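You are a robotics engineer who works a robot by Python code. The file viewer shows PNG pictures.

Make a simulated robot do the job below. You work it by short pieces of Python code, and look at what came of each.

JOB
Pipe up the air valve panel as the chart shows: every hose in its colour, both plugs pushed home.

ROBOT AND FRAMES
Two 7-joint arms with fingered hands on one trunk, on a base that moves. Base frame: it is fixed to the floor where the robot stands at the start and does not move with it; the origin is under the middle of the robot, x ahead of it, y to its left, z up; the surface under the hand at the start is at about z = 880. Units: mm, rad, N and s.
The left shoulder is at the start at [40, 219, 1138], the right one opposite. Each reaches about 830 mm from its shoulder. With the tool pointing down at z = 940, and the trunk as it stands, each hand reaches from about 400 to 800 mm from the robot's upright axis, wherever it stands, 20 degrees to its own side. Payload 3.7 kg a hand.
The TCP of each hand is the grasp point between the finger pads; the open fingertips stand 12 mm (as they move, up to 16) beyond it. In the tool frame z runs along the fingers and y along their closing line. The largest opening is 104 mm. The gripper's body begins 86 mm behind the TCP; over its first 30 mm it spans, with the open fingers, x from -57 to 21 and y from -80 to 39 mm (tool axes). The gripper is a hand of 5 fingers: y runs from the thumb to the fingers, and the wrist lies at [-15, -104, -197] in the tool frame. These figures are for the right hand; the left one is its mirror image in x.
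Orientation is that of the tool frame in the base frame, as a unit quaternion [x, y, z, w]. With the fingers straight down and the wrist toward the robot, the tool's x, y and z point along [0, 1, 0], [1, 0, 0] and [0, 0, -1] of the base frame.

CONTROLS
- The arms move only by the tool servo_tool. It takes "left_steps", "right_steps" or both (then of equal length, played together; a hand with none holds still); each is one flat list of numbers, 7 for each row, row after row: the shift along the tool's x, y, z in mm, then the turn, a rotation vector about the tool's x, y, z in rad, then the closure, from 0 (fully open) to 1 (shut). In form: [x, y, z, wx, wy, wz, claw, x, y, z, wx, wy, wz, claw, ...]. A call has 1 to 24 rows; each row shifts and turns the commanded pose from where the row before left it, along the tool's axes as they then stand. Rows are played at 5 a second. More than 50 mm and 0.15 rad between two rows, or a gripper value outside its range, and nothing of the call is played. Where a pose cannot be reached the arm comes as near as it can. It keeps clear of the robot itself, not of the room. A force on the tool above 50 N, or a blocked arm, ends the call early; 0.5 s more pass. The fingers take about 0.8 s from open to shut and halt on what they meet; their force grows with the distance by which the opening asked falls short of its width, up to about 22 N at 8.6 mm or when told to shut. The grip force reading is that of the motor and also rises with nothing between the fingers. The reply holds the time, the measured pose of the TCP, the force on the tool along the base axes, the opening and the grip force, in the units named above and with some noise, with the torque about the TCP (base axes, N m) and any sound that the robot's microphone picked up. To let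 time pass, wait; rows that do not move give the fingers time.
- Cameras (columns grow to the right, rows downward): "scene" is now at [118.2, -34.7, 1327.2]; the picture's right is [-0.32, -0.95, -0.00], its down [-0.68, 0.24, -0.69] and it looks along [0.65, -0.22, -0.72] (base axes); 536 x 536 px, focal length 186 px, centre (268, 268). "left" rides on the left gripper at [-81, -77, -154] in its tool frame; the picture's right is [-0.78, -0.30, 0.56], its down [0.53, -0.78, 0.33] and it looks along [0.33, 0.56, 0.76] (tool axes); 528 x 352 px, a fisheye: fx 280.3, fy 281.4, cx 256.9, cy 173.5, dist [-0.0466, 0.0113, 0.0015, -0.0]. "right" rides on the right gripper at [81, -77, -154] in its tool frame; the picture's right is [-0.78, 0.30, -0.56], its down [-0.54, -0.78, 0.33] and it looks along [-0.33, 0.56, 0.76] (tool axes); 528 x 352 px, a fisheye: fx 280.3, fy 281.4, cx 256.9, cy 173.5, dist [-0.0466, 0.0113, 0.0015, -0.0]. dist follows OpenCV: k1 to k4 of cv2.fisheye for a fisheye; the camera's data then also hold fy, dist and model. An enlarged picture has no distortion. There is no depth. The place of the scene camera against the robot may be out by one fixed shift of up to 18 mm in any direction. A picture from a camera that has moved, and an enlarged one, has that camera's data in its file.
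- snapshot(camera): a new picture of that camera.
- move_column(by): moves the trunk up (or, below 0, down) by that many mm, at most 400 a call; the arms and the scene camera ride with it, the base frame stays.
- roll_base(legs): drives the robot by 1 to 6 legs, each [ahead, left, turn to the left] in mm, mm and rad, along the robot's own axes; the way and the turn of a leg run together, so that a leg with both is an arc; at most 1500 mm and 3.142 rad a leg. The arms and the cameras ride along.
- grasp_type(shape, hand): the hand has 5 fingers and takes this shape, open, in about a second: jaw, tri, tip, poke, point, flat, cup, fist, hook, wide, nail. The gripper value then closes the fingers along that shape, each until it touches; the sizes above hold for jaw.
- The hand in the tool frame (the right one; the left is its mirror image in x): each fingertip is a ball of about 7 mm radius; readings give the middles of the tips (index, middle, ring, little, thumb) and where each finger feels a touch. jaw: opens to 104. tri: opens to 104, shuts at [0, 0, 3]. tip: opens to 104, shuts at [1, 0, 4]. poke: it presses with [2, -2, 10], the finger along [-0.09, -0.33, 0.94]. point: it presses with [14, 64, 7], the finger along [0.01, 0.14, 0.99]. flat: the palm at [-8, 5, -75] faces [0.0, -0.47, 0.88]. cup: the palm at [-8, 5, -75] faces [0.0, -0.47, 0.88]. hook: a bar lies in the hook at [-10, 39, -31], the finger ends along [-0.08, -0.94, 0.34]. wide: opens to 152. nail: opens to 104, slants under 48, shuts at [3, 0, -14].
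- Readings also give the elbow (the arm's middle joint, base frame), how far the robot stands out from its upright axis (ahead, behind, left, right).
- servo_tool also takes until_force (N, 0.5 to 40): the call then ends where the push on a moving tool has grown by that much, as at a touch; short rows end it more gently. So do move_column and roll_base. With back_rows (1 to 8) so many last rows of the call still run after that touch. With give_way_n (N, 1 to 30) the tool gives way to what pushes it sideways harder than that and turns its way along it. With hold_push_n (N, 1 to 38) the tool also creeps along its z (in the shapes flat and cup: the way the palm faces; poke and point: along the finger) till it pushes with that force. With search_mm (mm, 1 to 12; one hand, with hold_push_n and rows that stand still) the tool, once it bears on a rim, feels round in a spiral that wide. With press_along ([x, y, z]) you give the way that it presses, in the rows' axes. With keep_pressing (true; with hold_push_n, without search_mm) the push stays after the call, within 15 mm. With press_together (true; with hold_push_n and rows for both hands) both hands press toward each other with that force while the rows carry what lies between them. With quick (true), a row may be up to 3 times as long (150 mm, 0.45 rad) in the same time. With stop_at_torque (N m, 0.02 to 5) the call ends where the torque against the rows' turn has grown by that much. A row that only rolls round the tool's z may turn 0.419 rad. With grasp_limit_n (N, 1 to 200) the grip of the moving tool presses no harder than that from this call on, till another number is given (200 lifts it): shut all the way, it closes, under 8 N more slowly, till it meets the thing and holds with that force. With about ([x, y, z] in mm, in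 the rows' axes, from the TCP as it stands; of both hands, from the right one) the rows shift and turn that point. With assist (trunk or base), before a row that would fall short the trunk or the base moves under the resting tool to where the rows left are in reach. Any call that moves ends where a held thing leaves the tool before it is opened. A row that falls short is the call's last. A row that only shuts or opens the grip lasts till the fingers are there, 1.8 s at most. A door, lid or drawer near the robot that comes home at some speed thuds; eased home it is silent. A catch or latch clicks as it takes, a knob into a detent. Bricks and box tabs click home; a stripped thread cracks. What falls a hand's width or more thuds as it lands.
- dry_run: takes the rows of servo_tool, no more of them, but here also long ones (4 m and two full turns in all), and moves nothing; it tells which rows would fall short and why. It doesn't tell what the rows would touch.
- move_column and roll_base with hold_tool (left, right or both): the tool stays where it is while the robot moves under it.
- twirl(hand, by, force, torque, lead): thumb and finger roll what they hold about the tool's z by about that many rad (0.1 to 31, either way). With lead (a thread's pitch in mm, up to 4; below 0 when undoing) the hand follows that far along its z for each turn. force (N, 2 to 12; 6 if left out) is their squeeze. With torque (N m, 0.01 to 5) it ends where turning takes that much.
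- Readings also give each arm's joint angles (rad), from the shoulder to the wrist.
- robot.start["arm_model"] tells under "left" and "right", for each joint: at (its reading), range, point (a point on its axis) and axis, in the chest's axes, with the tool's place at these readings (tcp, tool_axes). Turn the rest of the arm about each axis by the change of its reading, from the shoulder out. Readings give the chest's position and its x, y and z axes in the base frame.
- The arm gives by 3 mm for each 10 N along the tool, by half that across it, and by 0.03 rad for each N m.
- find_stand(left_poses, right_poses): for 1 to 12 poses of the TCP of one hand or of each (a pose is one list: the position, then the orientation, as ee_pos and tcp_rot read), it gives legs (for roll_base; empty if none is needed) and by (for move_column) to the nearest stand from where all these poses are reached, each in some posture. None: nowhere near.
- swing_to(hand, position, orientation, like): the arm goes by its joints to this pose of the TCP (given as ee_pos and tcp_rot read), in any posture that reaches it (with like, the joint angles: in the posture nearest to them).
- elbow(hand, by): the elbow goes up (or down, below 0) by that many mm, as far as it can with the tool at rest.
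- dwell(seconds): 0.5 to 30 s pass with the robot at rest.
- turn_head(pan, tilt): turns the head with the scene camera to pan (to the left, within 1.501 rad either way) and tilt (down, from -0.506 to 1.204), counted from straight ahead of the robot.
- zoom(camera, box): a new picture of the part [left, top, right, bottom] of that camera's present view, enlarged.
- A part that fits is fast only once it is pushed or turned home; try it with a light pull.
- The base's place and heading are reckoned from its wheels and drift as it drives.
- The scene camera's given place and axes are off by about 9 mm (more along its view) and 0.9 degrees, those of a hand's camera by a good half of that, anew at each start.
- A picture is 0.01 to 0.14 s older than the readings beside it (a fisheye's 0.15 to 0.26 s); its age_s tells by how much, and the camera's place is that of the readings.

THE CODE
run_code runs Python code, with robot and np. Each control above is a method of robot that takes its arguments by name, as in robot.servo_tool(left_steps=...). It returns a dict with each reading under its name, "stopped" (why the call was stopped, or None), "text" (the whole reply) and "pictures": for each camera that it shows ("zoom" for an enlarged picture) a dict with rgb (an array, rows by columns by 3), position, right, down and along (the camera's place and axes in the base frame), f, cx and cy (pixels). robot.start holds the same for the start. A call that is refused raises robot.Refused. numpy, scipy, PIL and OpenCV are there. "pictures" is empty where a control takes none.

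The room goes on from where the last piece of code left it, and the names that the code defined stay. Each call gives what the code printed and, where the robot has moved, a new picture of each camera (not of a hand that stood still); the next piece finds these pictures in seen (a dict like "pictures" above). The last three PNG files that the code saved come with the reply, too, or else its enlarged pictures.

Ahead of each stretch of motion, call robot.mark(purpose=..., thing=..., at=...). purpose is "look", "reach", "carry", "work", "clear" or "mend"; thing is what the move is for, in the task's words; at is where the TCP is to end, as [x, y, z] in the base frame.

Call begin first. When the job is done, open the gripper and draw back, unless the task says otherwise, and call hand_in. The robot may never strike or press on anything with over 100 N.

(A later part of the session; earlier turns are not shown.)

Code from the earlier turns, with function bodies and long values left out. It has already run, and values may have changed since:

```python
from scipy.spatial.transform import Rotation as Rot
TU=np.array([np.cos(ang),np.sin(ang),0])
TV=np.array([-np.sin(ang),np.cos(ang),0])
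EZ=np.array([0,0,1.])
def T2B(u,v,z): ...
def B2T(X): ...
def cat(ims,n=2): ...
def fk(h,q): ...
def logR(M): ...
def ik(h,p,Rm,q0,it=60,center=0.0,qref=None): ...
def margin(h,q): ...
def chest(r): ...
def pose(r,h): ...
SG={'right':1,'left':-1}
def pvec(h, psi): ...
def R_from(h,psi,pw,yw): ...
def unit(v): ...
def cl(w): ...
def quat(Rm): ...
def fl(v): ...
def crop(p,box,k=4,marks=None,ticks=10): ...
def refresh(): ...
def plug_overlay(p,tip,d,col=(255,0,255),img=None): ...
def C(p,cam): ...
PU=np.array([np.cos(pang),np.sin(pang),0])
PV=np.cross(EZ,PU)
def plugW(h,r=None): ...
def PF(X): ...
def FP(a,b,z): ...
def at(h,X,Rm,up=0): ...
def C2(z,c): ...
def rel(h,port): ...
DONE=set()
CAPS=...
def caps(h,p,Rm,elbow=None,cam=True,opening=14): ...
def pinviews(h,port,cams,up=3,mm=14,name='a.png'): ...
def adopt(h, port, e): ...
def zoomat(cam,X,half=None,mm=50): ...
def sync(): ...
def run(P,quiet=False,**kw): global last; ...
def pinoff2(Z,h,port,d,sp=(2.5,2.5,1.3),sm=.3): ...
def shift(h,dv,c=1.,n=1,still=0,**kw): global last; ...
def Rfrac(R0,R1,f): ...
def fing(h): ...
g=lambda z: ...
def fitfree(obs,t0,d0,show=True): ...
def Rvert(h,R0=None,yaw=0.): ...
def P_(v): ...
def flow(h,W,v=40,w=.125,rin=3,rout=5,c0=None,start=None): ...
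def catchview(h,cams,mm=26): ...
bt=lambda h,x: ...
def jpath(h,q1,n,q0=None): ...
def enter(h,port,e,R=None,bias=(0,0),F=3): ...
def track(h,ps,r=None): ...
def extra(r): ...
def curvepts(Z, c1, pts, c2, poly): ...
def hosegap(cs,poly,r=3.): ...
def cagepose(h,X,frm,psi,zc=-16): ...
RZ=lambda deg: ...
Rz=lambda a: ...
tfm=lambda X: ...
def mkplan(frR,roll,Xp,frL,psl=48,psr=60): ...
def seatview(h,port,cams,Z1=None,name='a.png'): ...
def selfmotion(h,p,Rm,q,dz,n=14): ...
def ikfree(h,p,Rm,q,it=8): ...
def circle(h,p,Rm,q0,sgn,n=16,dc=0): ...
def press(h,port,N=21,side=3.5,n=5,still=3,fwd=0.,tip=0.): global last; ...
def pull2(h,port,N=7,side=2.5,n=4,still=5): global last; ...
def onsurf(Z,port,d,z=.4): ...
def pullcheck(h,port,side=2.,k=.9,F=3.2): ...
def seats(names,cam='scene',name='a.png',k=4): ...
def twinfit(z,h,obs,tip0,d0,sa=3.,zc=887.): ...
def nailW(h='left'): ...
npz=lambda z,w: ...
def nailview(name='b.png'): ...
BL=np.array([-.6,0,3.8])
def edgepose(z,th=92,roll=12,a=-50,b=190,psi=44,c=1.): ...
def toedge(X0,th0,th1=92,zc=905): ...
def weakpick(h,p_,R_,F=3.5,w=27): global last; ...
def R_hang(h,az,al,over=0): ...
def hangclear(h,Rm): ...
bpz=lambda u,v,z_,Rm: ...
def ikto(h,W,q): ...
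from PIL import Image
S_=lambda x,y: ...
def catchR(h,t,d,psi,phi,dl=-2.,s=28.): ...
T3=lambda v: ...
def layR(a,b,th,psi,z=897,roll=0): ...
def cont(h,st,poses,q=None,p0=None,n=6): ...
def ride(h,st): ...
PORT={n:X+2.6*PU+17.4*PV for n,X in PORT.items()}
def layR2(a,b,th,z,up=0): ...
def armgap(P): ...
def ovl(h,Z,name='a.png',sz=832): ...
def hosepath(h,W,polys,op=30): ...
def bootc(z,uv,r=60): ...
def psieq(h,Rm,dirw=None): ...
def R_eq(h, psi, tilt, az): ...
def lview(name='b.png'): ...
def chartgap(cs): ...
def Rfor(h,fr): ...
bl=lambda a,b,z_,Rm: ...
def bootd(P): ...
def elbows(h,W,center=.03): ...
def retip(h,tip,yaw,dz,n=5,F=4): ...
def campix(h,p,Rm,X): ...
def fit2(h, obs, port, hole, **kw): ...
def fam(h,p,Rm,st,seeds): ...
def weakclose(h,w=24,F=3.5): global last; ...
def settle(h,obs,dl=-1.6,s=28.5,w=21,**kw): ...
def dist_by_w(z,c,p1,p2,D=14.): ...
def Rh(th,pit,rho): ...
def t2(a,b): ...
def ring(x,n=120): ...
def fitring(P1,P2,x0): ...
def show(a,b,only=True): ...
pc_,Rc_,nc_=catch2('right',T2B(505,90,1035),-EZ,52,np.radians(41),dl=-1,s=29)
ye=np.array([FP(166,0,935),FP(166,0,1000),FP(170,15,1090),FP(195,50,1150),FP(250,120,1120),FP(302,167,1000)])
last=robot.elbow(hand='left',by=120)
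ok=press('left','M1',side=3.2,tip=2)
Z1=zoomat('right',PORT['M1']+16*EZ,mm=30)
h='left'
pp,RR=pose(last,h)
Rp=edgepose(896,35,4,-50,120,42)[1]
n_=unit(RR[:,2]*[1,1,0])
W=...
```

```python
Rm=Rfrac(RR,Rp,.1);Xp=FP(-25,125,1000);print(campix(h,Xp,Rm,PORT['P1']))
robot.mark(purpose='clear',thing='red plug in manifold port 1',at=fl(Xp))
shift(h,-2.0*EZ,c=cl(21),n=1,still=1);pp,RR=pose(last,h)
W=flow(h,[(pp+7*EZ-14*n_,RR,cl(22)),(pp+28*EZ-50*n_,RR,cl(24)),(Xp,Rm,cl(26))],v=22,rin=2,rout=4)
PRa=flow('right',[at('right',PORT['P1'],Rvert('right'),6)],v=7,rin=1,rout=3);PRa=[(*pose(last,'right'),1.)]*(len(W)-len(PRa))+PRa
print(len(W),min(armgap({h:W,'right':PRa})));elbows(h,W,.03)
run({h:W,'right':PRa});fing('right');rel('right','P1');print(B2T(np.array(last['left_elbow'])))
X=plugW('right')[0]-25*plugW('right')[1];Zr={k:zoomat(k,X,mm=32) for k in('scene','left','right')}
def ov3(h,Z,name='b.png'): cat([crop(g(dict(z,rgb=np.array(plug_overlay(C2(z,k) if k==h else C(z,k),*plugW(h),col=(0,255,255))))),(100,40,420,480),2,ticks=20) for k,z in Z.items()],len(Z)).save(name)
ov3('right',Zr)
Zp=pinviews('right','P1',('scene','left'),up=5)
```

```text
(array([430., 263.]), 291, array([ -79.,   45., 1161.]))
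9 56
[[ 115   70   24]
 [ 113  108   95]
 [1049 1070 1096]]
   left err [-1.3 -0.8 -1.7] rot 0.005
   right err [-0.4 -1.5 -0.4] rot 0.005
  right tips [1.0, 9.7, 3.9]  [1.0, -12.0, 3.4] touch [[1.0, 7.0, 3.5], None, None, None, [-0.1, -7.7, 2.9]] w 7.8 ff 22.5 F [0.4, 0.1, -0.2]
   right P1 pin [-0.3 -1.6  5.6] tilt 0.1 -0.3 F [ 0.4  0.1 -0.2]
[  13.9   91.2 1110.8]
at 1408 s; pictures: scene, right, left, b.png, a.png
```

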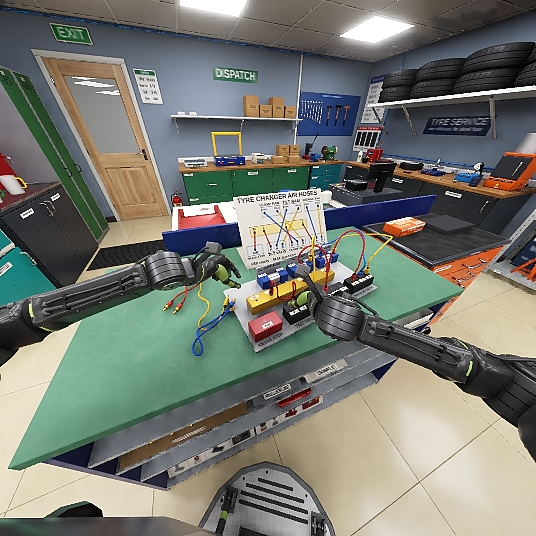

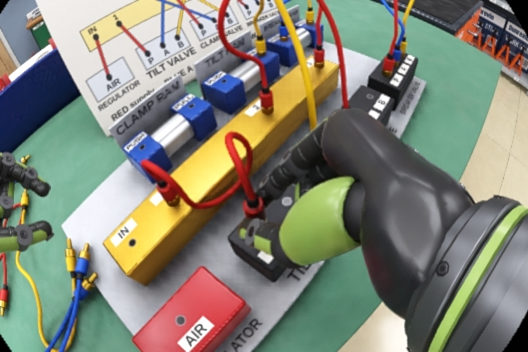

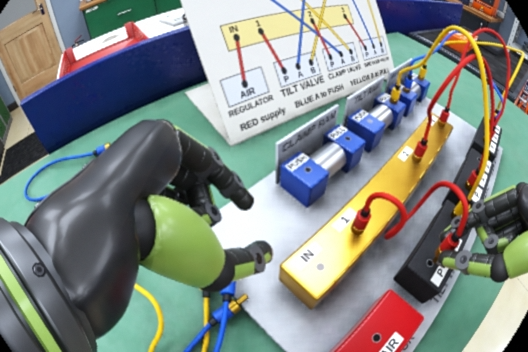

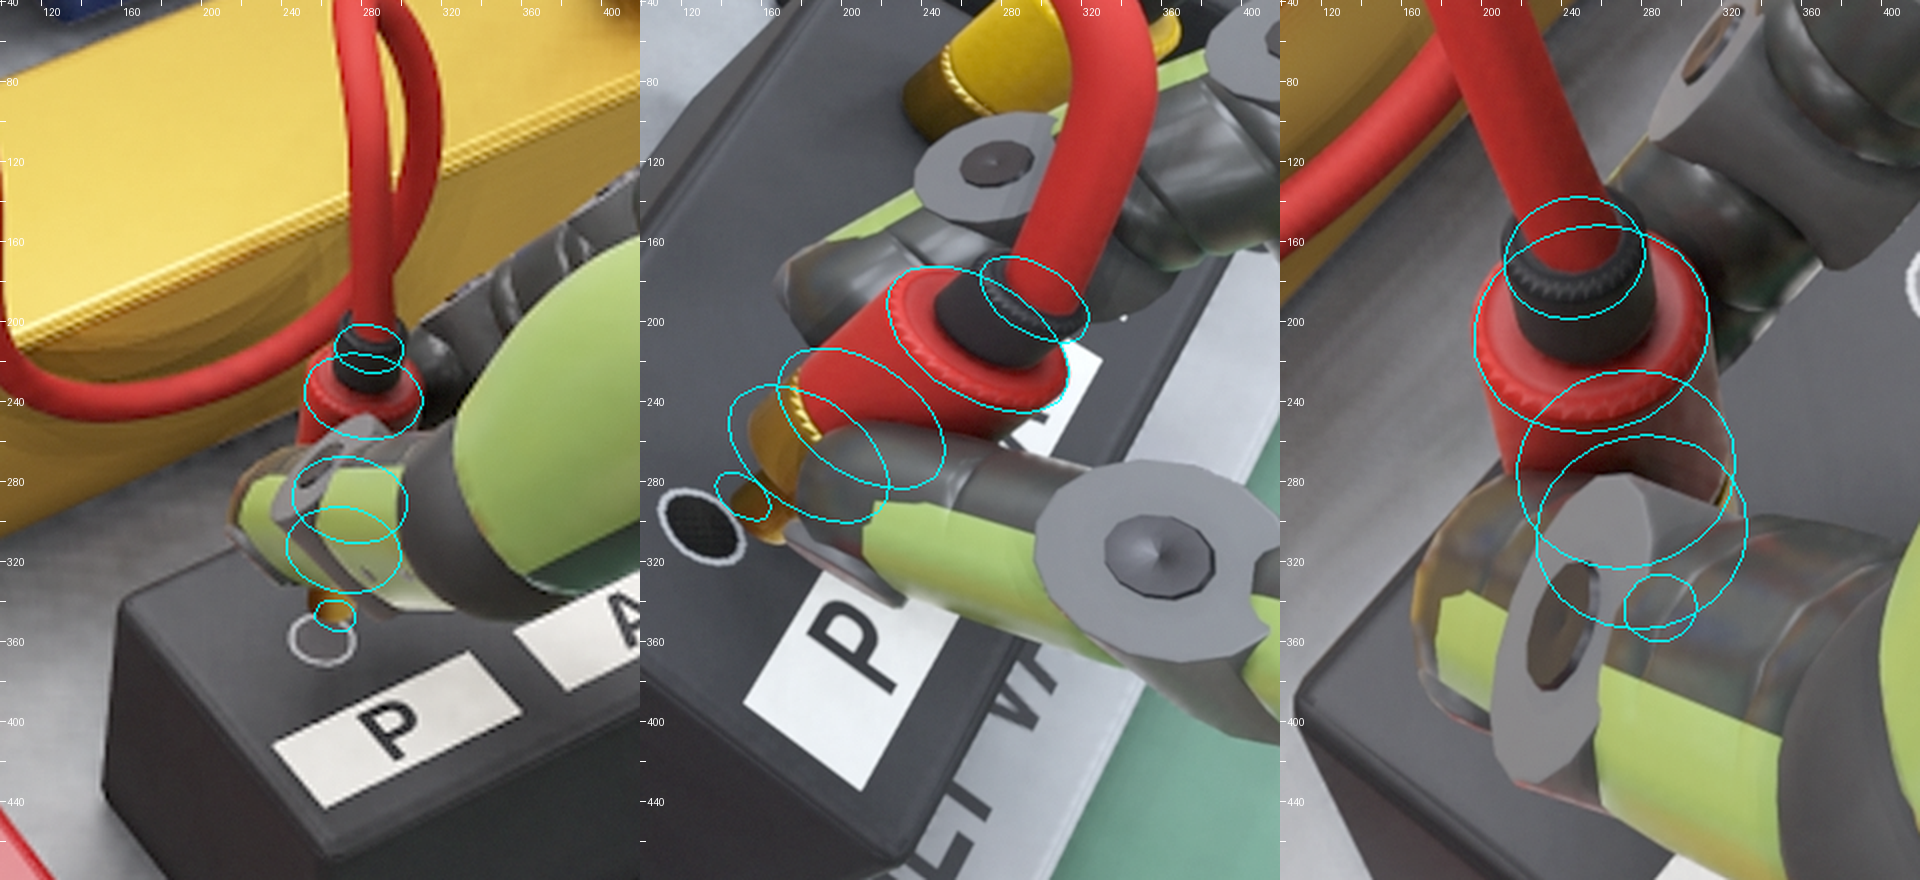

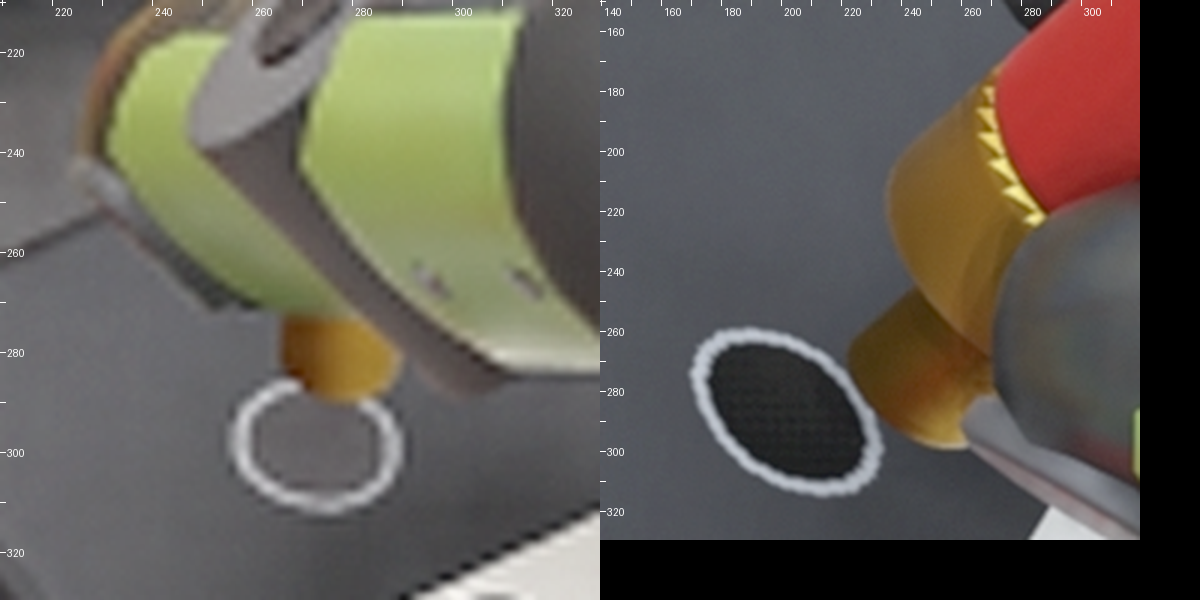

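```python
e=fit2('right',[(Zr['scene'],'scene',47,(285,208.5)),(Zr['scene'],'scene',40,(282.5,234)),(Zr['scene'],'scene',0,(266.5,343.5)),(Zr['left'],'left',47,(295,188.5)),(Zr['left'],'left',40,(269,209)),(Zr['left'],'left',0,(162.5,297.5)),(Zr['right'],'right',47,(247.5,160)),(Zr['right'],'right',40,(256,200))],'P1',{'scene':(261,360),'left':(131,303.5)},sy=3,spos=4,sang=.2)
e=pinoff2(Zp,'right','P1',{'scene':((278,281.5),(273.4,299)),'left':((246,278),(202,287))})
```

```text
right tip [-18.4   0.5  22. ] centre [2.4 0.3 0.4] y0 -0.8 psi 44.0 side 0.5 res/sigma [-1.1 -0.5 -1.  -2.1  1.5  1.6  1.1  0.8  1.7  0.1 -1.7  0.  -0.7 -0.7
 -0.6 -1.5]
   right depth offset -1.0 (+ is outward), grip 26.3 from tip, y 0.3
   right P1 pin [ 0.  -2.   7.4] tilt -0.1 -2.1 F [ 0.4  0.1 -0.2]
pin offset [-0.8 -1.9  8.3] model [ 0.  -2.   7.4] res/sig [-0.3  0.   0.6  0.3  0.  -0.3  0.1] sd [0.4 0.2 0.5]
at 1408 s; pictures: none, as the robot has not moved
```

```python
h='right';adopt(h,'P1',e);R2=Rfrac(pose(last,h)[1],Rvert(h),.6)
robot.mark(purpose='work',thing='plug into P1',at=fl(at(h,PORT['P1'],R2,-12)[0]))
run({h:flow(h,[at(h,PORT['P1']+.4*PU+.2*PV,R2,2.5)],v=4,w=.05,rin=1,rout=2)});rel(h,'P1');fing(h)
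Zp=pinviews('right','P1',('scene','left'),up=3)
```

```text
right err [ 1.3  0.3 -0.3] rot 0.003
   right P1 pin [1.7 0.6 2.2] tilt -0.2 -0.7 F [ 0.4  0.  -0.5]
  right tips [1.0, 9.7, 3.9]  [1.0, -12.0, 3.4] touch [[1.1, 7.6, 4.0], None, None, None, [0.3, -7.0, 2.7]] w 7.8 ff 22.0 F [0.4, 0.0, -0.5]
at 1409 s; pictures: scene, right, a.png
```

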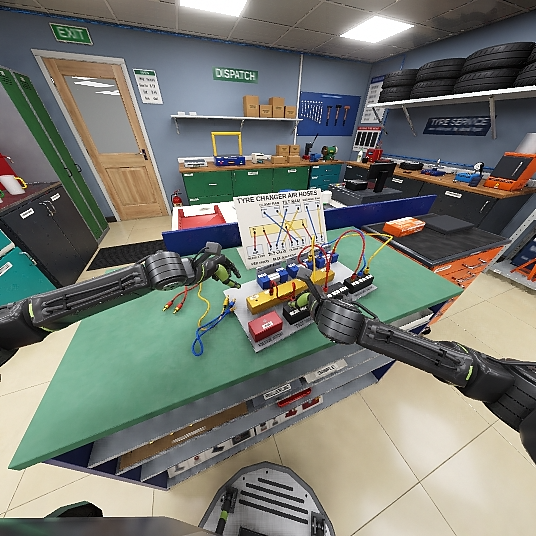

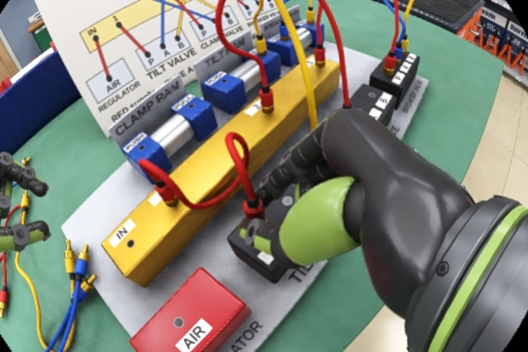

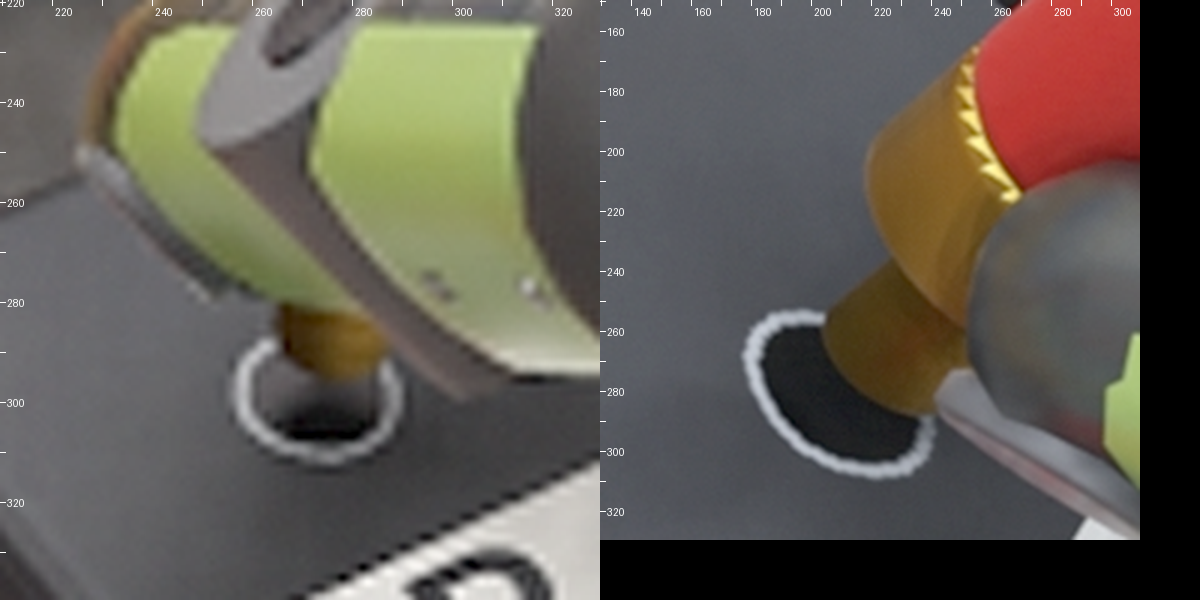

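```python
e=pinoff2(Zp,'right','P1',{'scene':((276.6,287),(273.6,299)),'left':((227.7,267.7),(210,281.3))})
adopt(h,'P1',e)
shift(h,-(e[0]-.3)*PU-(e[1]-.1)*PV-1*EZ,n=1,still=1);rel(h,'P1')
shift(h,-10*EZ,n=4,until_force=3);rel(h,'P1');fing(h);Zp=pinviews('right','P1',('scene','left'),up=0)
```

```text
pin offset [0.6 0.  3.4] model [1.7 0.6 2.2] res/sig [-0.4 -0.2  1.   0.4  0.  -0.5  0.2] sd [0.4 0.2 0.5]
   right P1 pin [-0.   1.1  3.2] tilt -0.3 -0.7 F [ 0.5 -1.   0.2]
  >> ["stopped in row 4 (right hand): the force on the tool changed by as much as was asked; the commanded pose now lies on the row's line, as far along as the tool got"]
   right P1 pin [-0.7  0.3 -3.9] tilt -0.3 -0.6 F [ 0.9 -0.9  0.1]
  right tips [1.0, 9.7, 3.9]  [1.0, -12.0, 3.4] touch [[0.7, 6.7, 4.9], None, None, None, [0.9, -6.9, 3.2]] w 7.9 ff 22.3 F [0.8, -1.0, 0.1]
at 1411 s; pictures: scene, right, a.png
```

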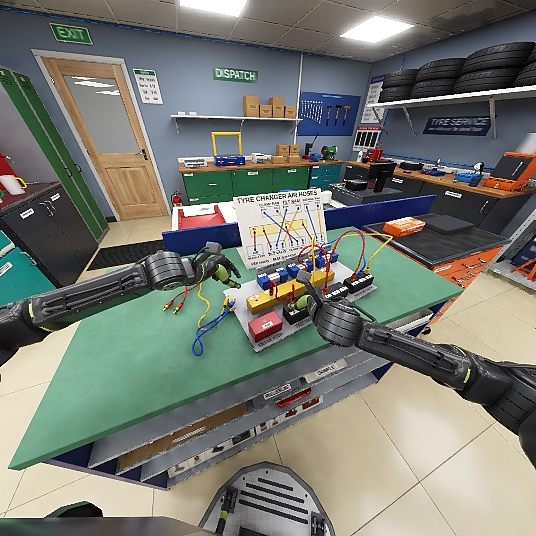

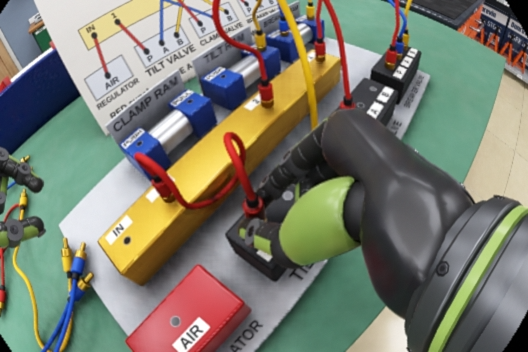

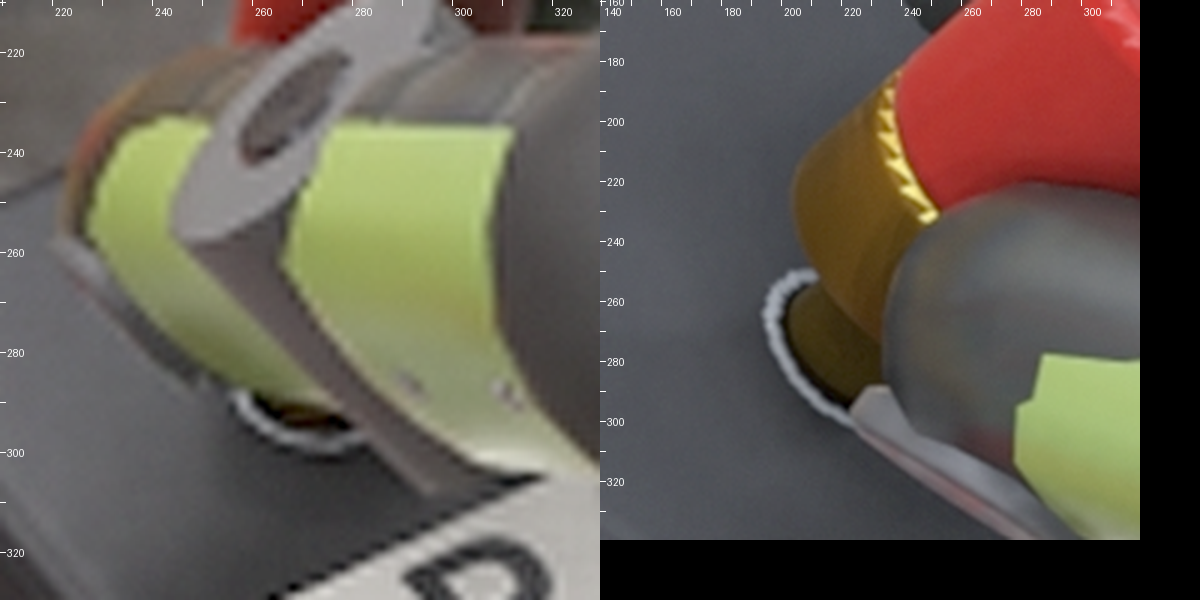

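```python
robot.mark(purpose='work',thing='press the red plug home in tilt valve P',at=fl(pose(last,'right')[0]-10*EZ))
ok=press('right','P1',side=2.5,tip=2);print(ok);seatview('right','P1',('left','scene'))
```

```text
>> ['heard: snap']
   right P1 pin [  0.6  -0.7 -13.6] tilt 1.0 -1.2 F [ 0.9 -2.  18.7]
  right tips [1.3, 9.7, 2.8]  [1.5, -12.3, 3.5] touch [[1.7, 6.9, 3.9], None, None, None, [1.7, -7.0, 3.1]] w 8.3 ff 22.0 F [0.8, -2.1, 18.7]
True
at 1413 s; pictures: scene, right, a.png
```

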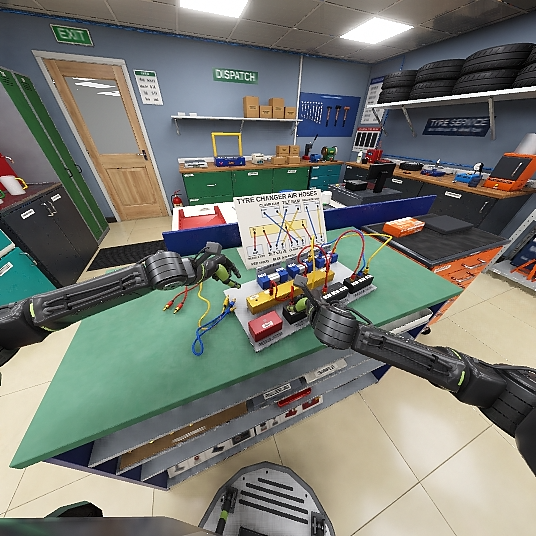

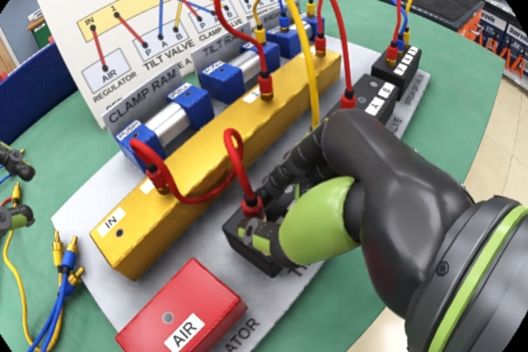

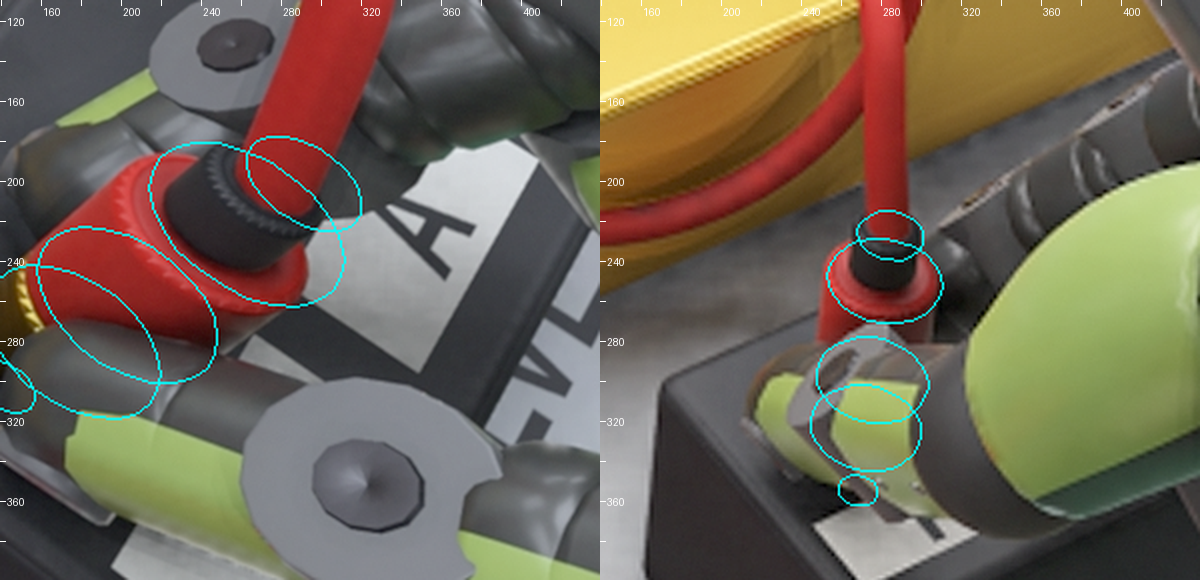

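```python
Z1=zoomat('left',PORT['P1']+16*EZ,mm=30)
pullcheck('right','P1',side=1.5,k=.72);seatview('right','P1',('left','scene'),Z1=Z1)
```

```text
pull F 1.0 rise 1.7
  pull F -2.6 rise 2.2
   right P1 pin [ -0.1  -2.4 -11.4] tilt 0.9 -2.4 F [-1.5 -0.1 -3.4]
  right tips [0.3, 9.6, 4.4]  [1.3, -11.8, 3.2] touch [[0.9, 6.0, 4.1], None, None, None, [0.9, -6.7, 2.6]] w 8.0 ff 21.9 F [-1.5, 0.0, -3.4]
at 1415 s; pictures: scene, a.png
```

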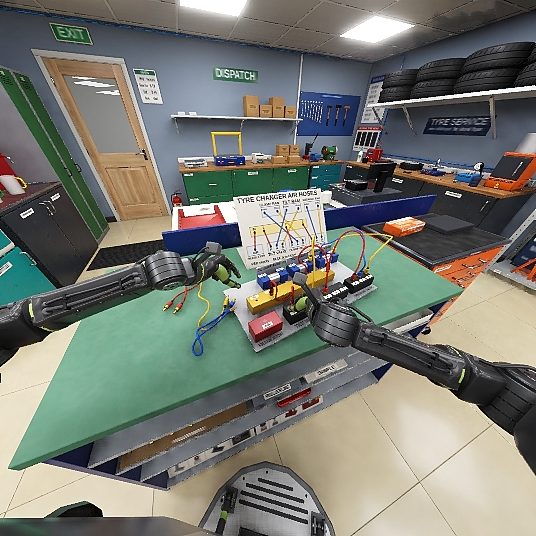

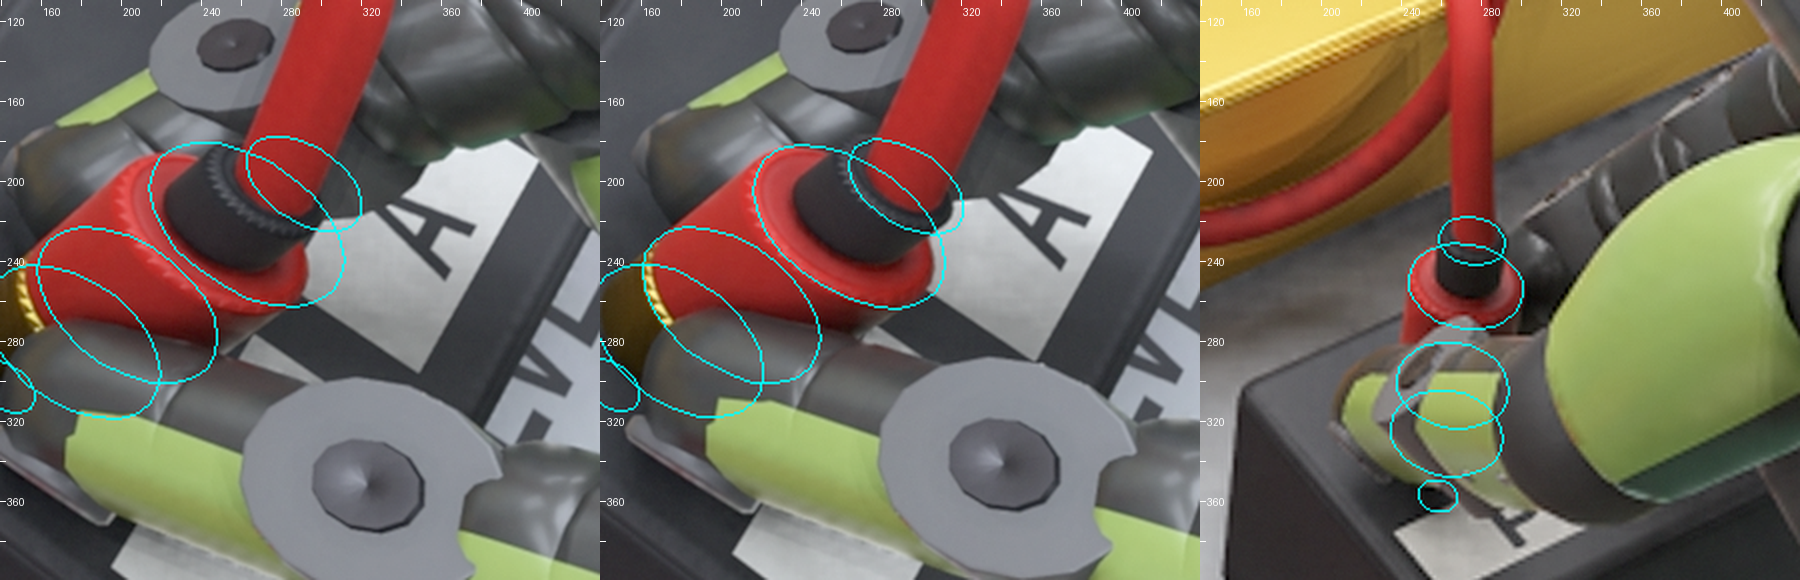

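```python
DONE.add('P1');h='right'
robot.mark(purpose='clear',thing='red plug in tilt valve P',at=fl(T2B(585,20,1070)))
shift(h,-3.0*EZ,c=cl(21),n=1,still=1);pp,RR=pose(last,h);n_=unit(RR[:,2]*[1,1,0])
W=flow(h,[(pp+7*EZ-14*n_,RR,cl(22)),(pp+35*EZ-50*n_,RR,cl(26)),(T2B(590,20,1070),Rc_,cl(32))],v=26,rin=2,rout=4);track(h,W);hosepath(h,W,[ye],op=24)
run({h:W});seats(['M1','P1','B1','P2'],name='c.png')
Xb=FP(-60,115,895);Zb={k:zoomat(k,Xb,mm=62) for k in('scene','right','left')}
cat([crop(g(Zb[k]),(0,0,520,520),2,ticks=20) for k in('scene','right')],2).resize((1872,936)).save('a.png');crop(g(Zb['left']),(0,0,520,520),2,ticks=20).save('b.png')
```

```text
track right end [ 1.24  0.86 -1.08  2.3   1.03 -1.13  1.63] min margin 0.21 maxerr 0.0 elbow over table z 9999
[[  25   32   39   48   60   76   92  103  109  111]
 [ 950  959  974  991 1010 1030 1048 1063 1069 1071]]
   right err [ 2.4 -0.9  0.3] rot 0.010
at 1418 s; pictures: scene, right, c.png, a.png, b.png
```

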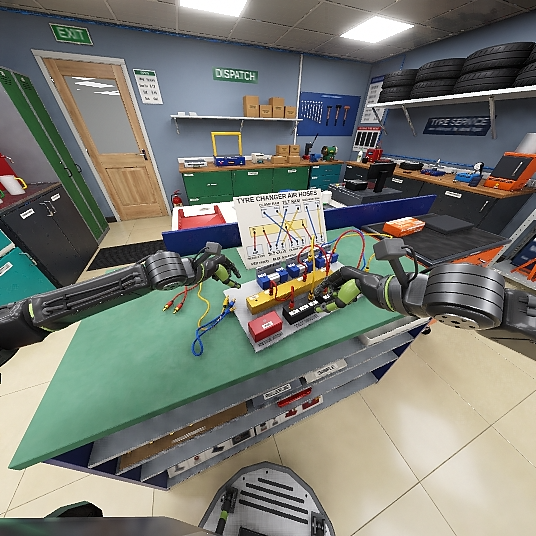

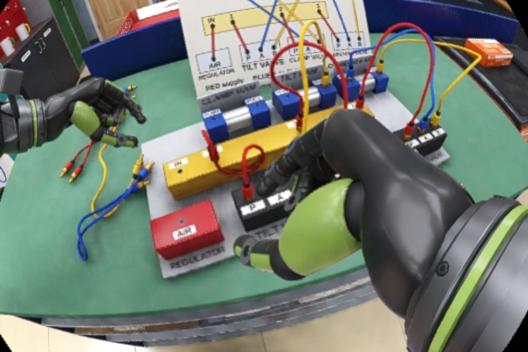

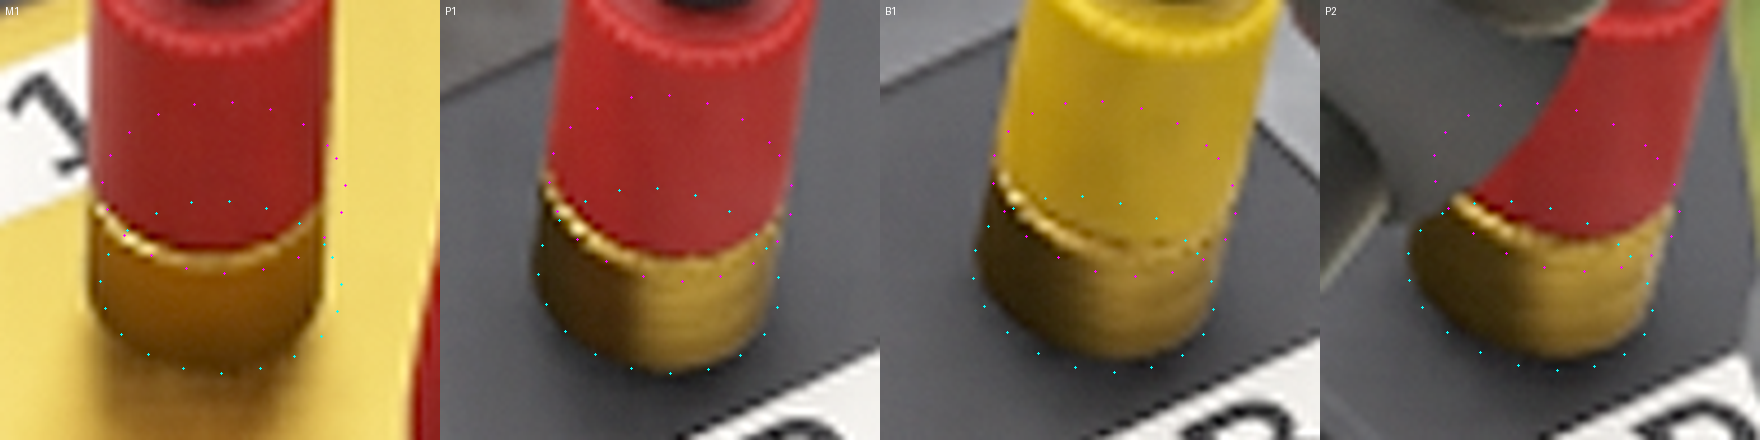

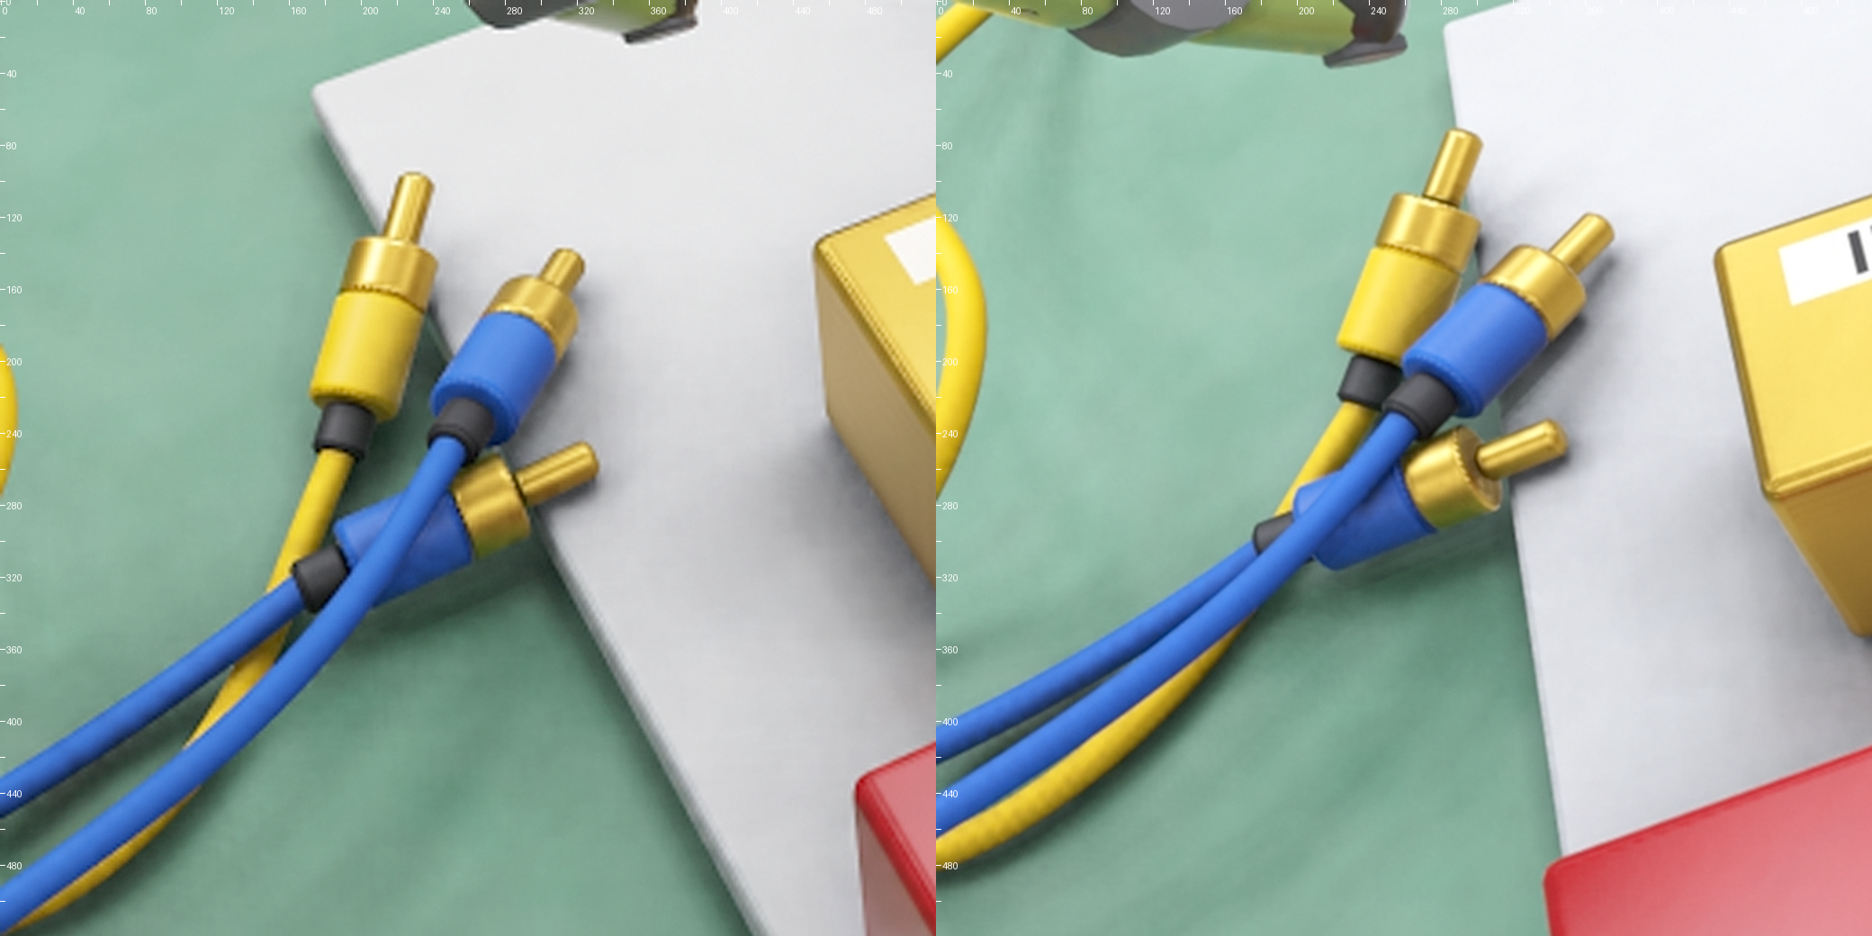

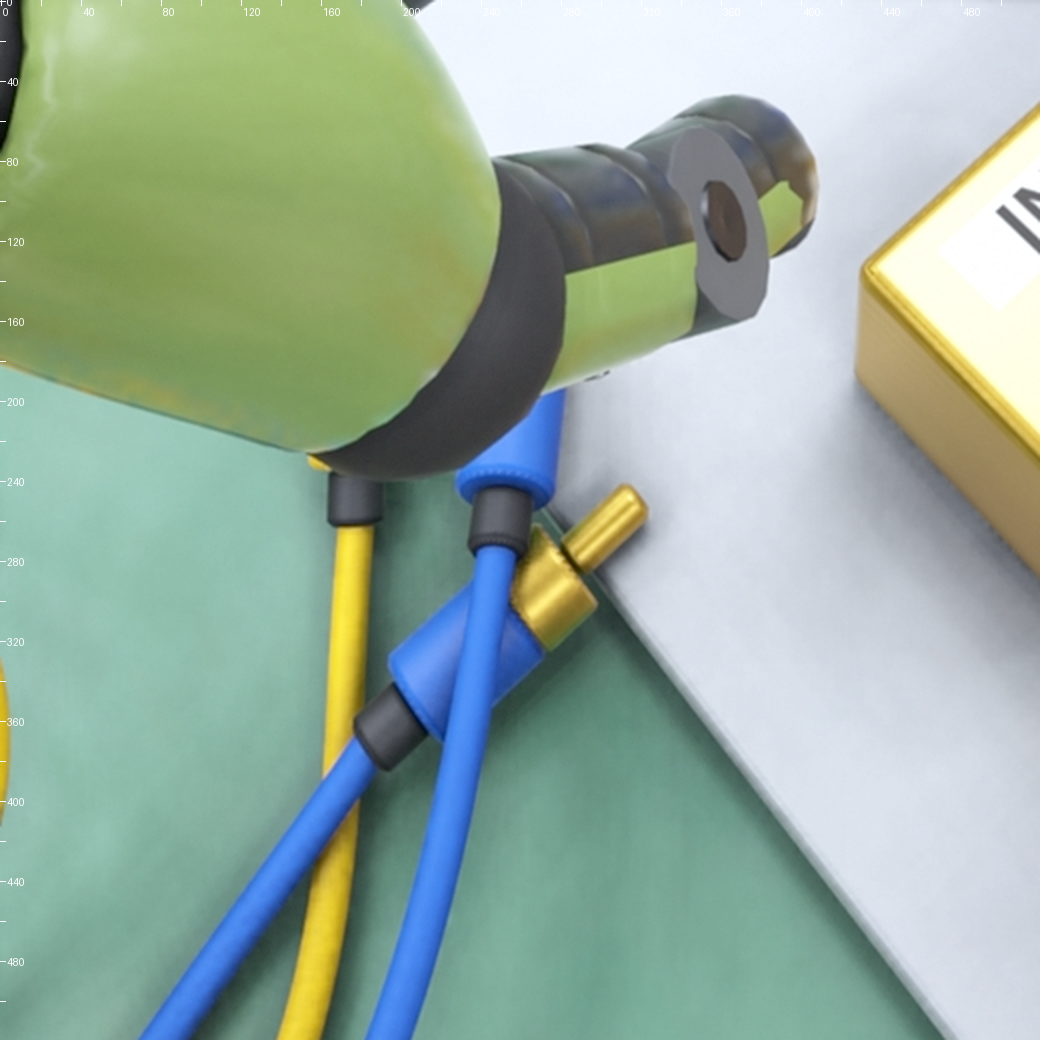

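```python
def ob(Z,L): return [(Z[k],k,s_,uv,.4) for k,s_,uv in L]
tBr,dBr=fitfree(ob(Zb,[('scene',0,(315.5,144)),('scene',47,(251,244.5)),('right',0,(369,125)),('right',47,(262,232)),('left',47,(248.5,271.5))]),FP(-35,140,895),unit(PU+PV))
tBf,dBf=fitfree(ob(Zb,[('scene',0,(328,255.5)),('scene',47,(168,327)),('right',0,(344,243)),('right',47,(181,303)),('left',0,(317,249)),('left',47,(185,374))]),FP(-45,100,895),PU)
tY,dY=fitfree(ob(Zb,[('scene',0,(231.5,100)),('scene',47,(188,250)),('right',0,(293,76)),('right',47,(236,220.5)),('left',47,(177.5,261.5))]),FP(-45,170,895),unit(PU+PV))
for n_,t_,d_ in(('Br',tBr,dBr),('Bf',tBf,dBf),('Y',tY,dY)): print(n_,'grip',PF(t_-29*d_).round(1),'boot',PF(t_-47*d_).round(1),'th',np.degrees(np.arctan2(d_@TV,d_@TU)).round(),'up',np.degrees(np.arcsin(d_[2])).round())
print(CAPS)
z=zoomat('scene',FP(100,70,980),mm=130);Image.fromarray(z['rgb']).resize((900,900),Image.LANCZOS).save('a.png')
```

```text
tip [-33.4 155.5 894.3] dir [ 0.7  0.7 -0.2] res [-0.1  0.4  0.3  1.5  0.1 -0.5 -1.8  0.4  0.8 -2. ]
tip [-45.2 114.8 894.7] dir [ 1.  -0.   0.1] res [ 1.4 -0.2 -2.8  1.4  0.3 -0.1 -1.7  2.3  2.7 -2.4 -1.  -1.5]
tip [-50.  177.6 901. ] dir [0.6 0.8 0.3] res [-0.7 -0.2 -0.   0.5  1.  -0.8 -2.5  2.8  1.3 -2.7]
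Br grip [-52.5 134.3 899.4] boot [-64.3 121.1 902.6] th 57.0 up -10.0
Bf grip [-74.1 115.5 892.3] boot [-92.  116.  890.7] th 7.0 up 5.0
Y grip [-66.6 155.3 892.7] boot [-77.  141.5 887.5] th 62.0 up 17.0
[((0, -12, 3), (0, -22, -22), 8.5), ((0, -22, -22), (2, -35, -50), 10), ((2, -35, -50), (3, -45, -95), 18), ((0, 11, 4), (0, 18, -20), 8), ((0, 18, -20), (0, 25, -48), 9), ((0, 25, -48), (5, 22, -95), 11), ((-10, 28, -45), (-10, 5, -40), 9), ((-27, 28, -48), (-26, 3, -46), 9), ((-45, 25, -58), (-38, 0, -55), 9), ((-10, 28, -45), (-12, 20, -95), 10), ((-27, 28, -48), (-28, 20, -95), 10), ((-45, 25, -58), (-46, 18, -95), 10), ((-35, 8, -105), (-30, -60, -140), 24), ((0, 8, -105), (0, -60, -140), 24), ((-15, -70, -150), (-15, -104, -197), 42)]
at 1418 s; pictures: a.png
```

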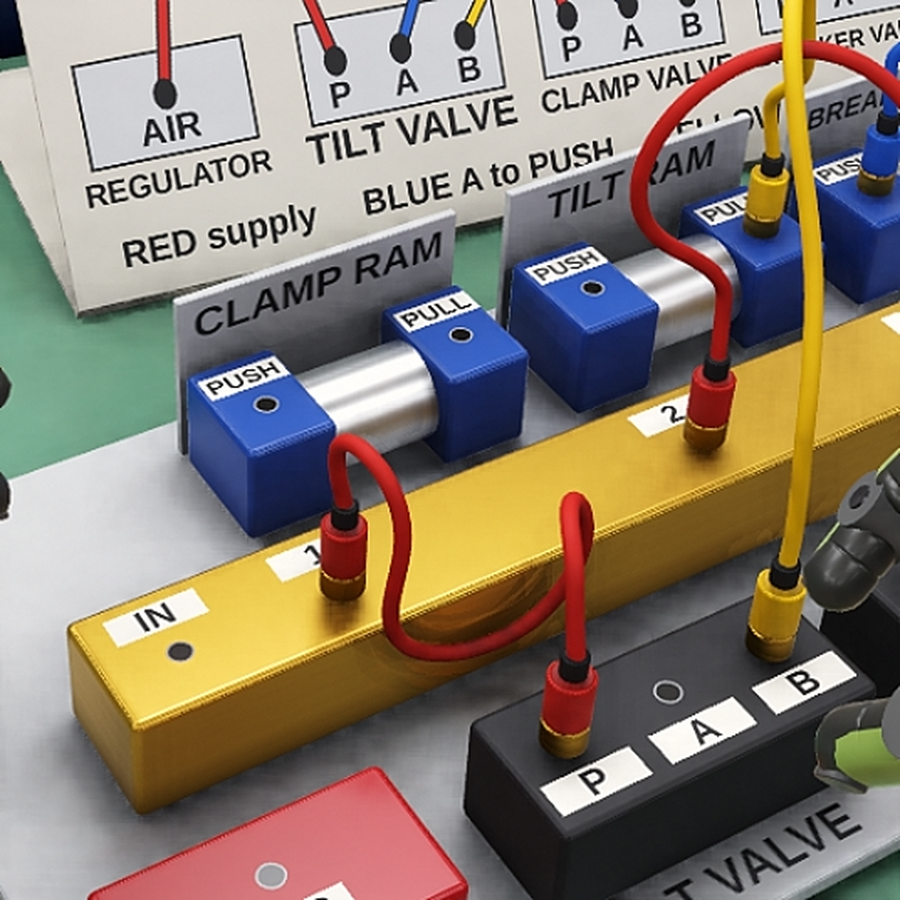

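```python
h='left';c,Cm=chest(last);q0=np.array(last['left_joint angles']);print(q0.round(2))
def plugpose(t,d,psi=41,s=29,dl=-3,roll=0,c=1.):
    yw=SG['left']*np.cross(EZ,d);Rm=R_from('left',np.radians(psi),d,yw);Rm=Rot.from_rotvec(-np.radians(roll)*d).as_matrix()@Rm
    pt=pvec('left',np.radians(psi));n=unit(np.cross([0,1.,0],pt));n*=np.sign(n[2]);tip=BL+s*pt+dl*n+np.array([0,-.5,0]);return (t-Rm@tip,Rm,c)
pk=plugpose(tBr,dBr,41);print(PF(pk[0]),[T3(pk[1][:,i]) for i in range(3)],BL)
print([round(min(a[2],b[2])-r) for a,b,r in caps(h,*pk[:2],opening=20)])
for up in(70,):
  for seed in((.6,1.35,-.9,1.8,-.7,1.2,.3),(1.,1.3,-1.1,1.8,-.9,.8,1.2)):
    q1,e,er=ik(h,Cm.T@(pk[0]+up*EZ-c),Cm.T@pk[1],np.array(seed),it=80,center=0.);print(q1.round(2),round(e,1),round(margin(h,q1),2),B2T(c+Cm@fk(h,q1)[2][3]).round())
    J=jpath(h,q1,8);print([PF(a).round().astype(int).tolist() for a,b,_ in J]);print([round(min(min(x[2],y[2])-r for x,y,r in caps(h,a,b))) for a,b,_ in J],[round(chartgap(caps(h,a,b))) if max(PF(x)[0]+r for x,y,r in caps(h,a,b))>0 else 999 for a,b,_ in J])
    print(cont(h,(c,Cm),[pk[:2]],q=q1,p0=(pk[0]+up*EZ,pk[1])))
```

```text
[ 1.   1.1 -1.1  2.1  0.8 -0.9  1.6]
[-53.7 132.1 899.8] [array([0.4, 0.7, 0.6]), array([ 0.8, -0.6,  0. ]), array([ 0.3,  0.5, -0.8])] [-0.6  0.   3.8]
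[889, 907, 920, 889, 906, 926, 928, 943, 957, 931, 944, 963, 980, 958, 984, 952, 965]
[ 1.1  1.2 -1.1  1.9 -1.5  0.8  1.9] 0.0 0.59 [   4.   89. 1118.]
[[-3, 149, 1049], [13, 151, 1094], [22, 134, 1121], [25, 108, 1124], [22, 86, 1103], [9, 80, 1062], [-16, 95, 1013], [-54, 132, 970]]
[1034, 1075, 1095, 1094, 1083, 1045, 999, 959] [147, 168, 201, 225, 233, 219, 199, 999]
([0.6], array([ 0.9,  1.1, -1.1,  1.9, -1.6,  0.6,  1.8]))
[ 1.2  1.2 -1.3  1.9 -1.5  0.7  1.9] 0.0 0.59 [   2.   92. 1135.]
[[-4, 150, 1047], [12, 152, 1089], [22, 137, 1115], [26, 112, 1118], [22, 91, 1098], [9, 84, 1059], [-16, 97, 1012], [-54, 132, 970]]
[1031, 1070, 1094, 1094, 1078, 1042, 998, 959] [145, 164, 195, 218, 227, 214, 196, 999]
([0.6], array([ 1. ,  1.1, -1.2,  1.9, -1.6,  0.6,  1.8]))
at 1418 s; pictures: none, as the robot has not moved
```

```python
robot.mark(purpose='reach',thing='blue hose for tilt valve A to tilt ram PUSH',at=fl(pk[0]))
last=robot.swing_to(hand='left',position=fl(pk[0]+70*EZ),orientation=quat(pk[1]),like=[float(x) for x in q1]);print(last['stopped'],extra(last));sync();c,Cm=chest(last)
print(np.round(last['left_joint angles'],2),B2T(np.array(last['left_elbow'])))
W=flow(h,[(pk[0]+19*EZ,pk[1],cl(19))],v=16,rin=2,rout=3);run({h:W});fing(h)
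Xb=tBr-25*dBr;Zb={k:zoomat(k,Xb,mm=36) for k in('scene','right','left')}
cat([crop(g(dict(z,rgb=np.array(plug_overlay(C2(z,k) if k==h else C(z,k),tBr,dBr,col=(0,255,255))))),(100,40,420,480),2,ticks=20) for k,z in Zb.items()],3).save('a.png')
```

```text
None []
[ 1.2  1.2 -1.2  1.9 -1.5  0.7  1.9] [   1.7   90.2 1134.2]
   left err [1.3 0.5 0.7] rot 0.005
  left tips [-0.9, 14.7, 4.5]  [-0.2, -16.6, 2.8] touch None w 16.2 ff 0.0 F [-0.8, 0.0, -0.6]
at 1424 s; pictures: scene, left, a.png
```

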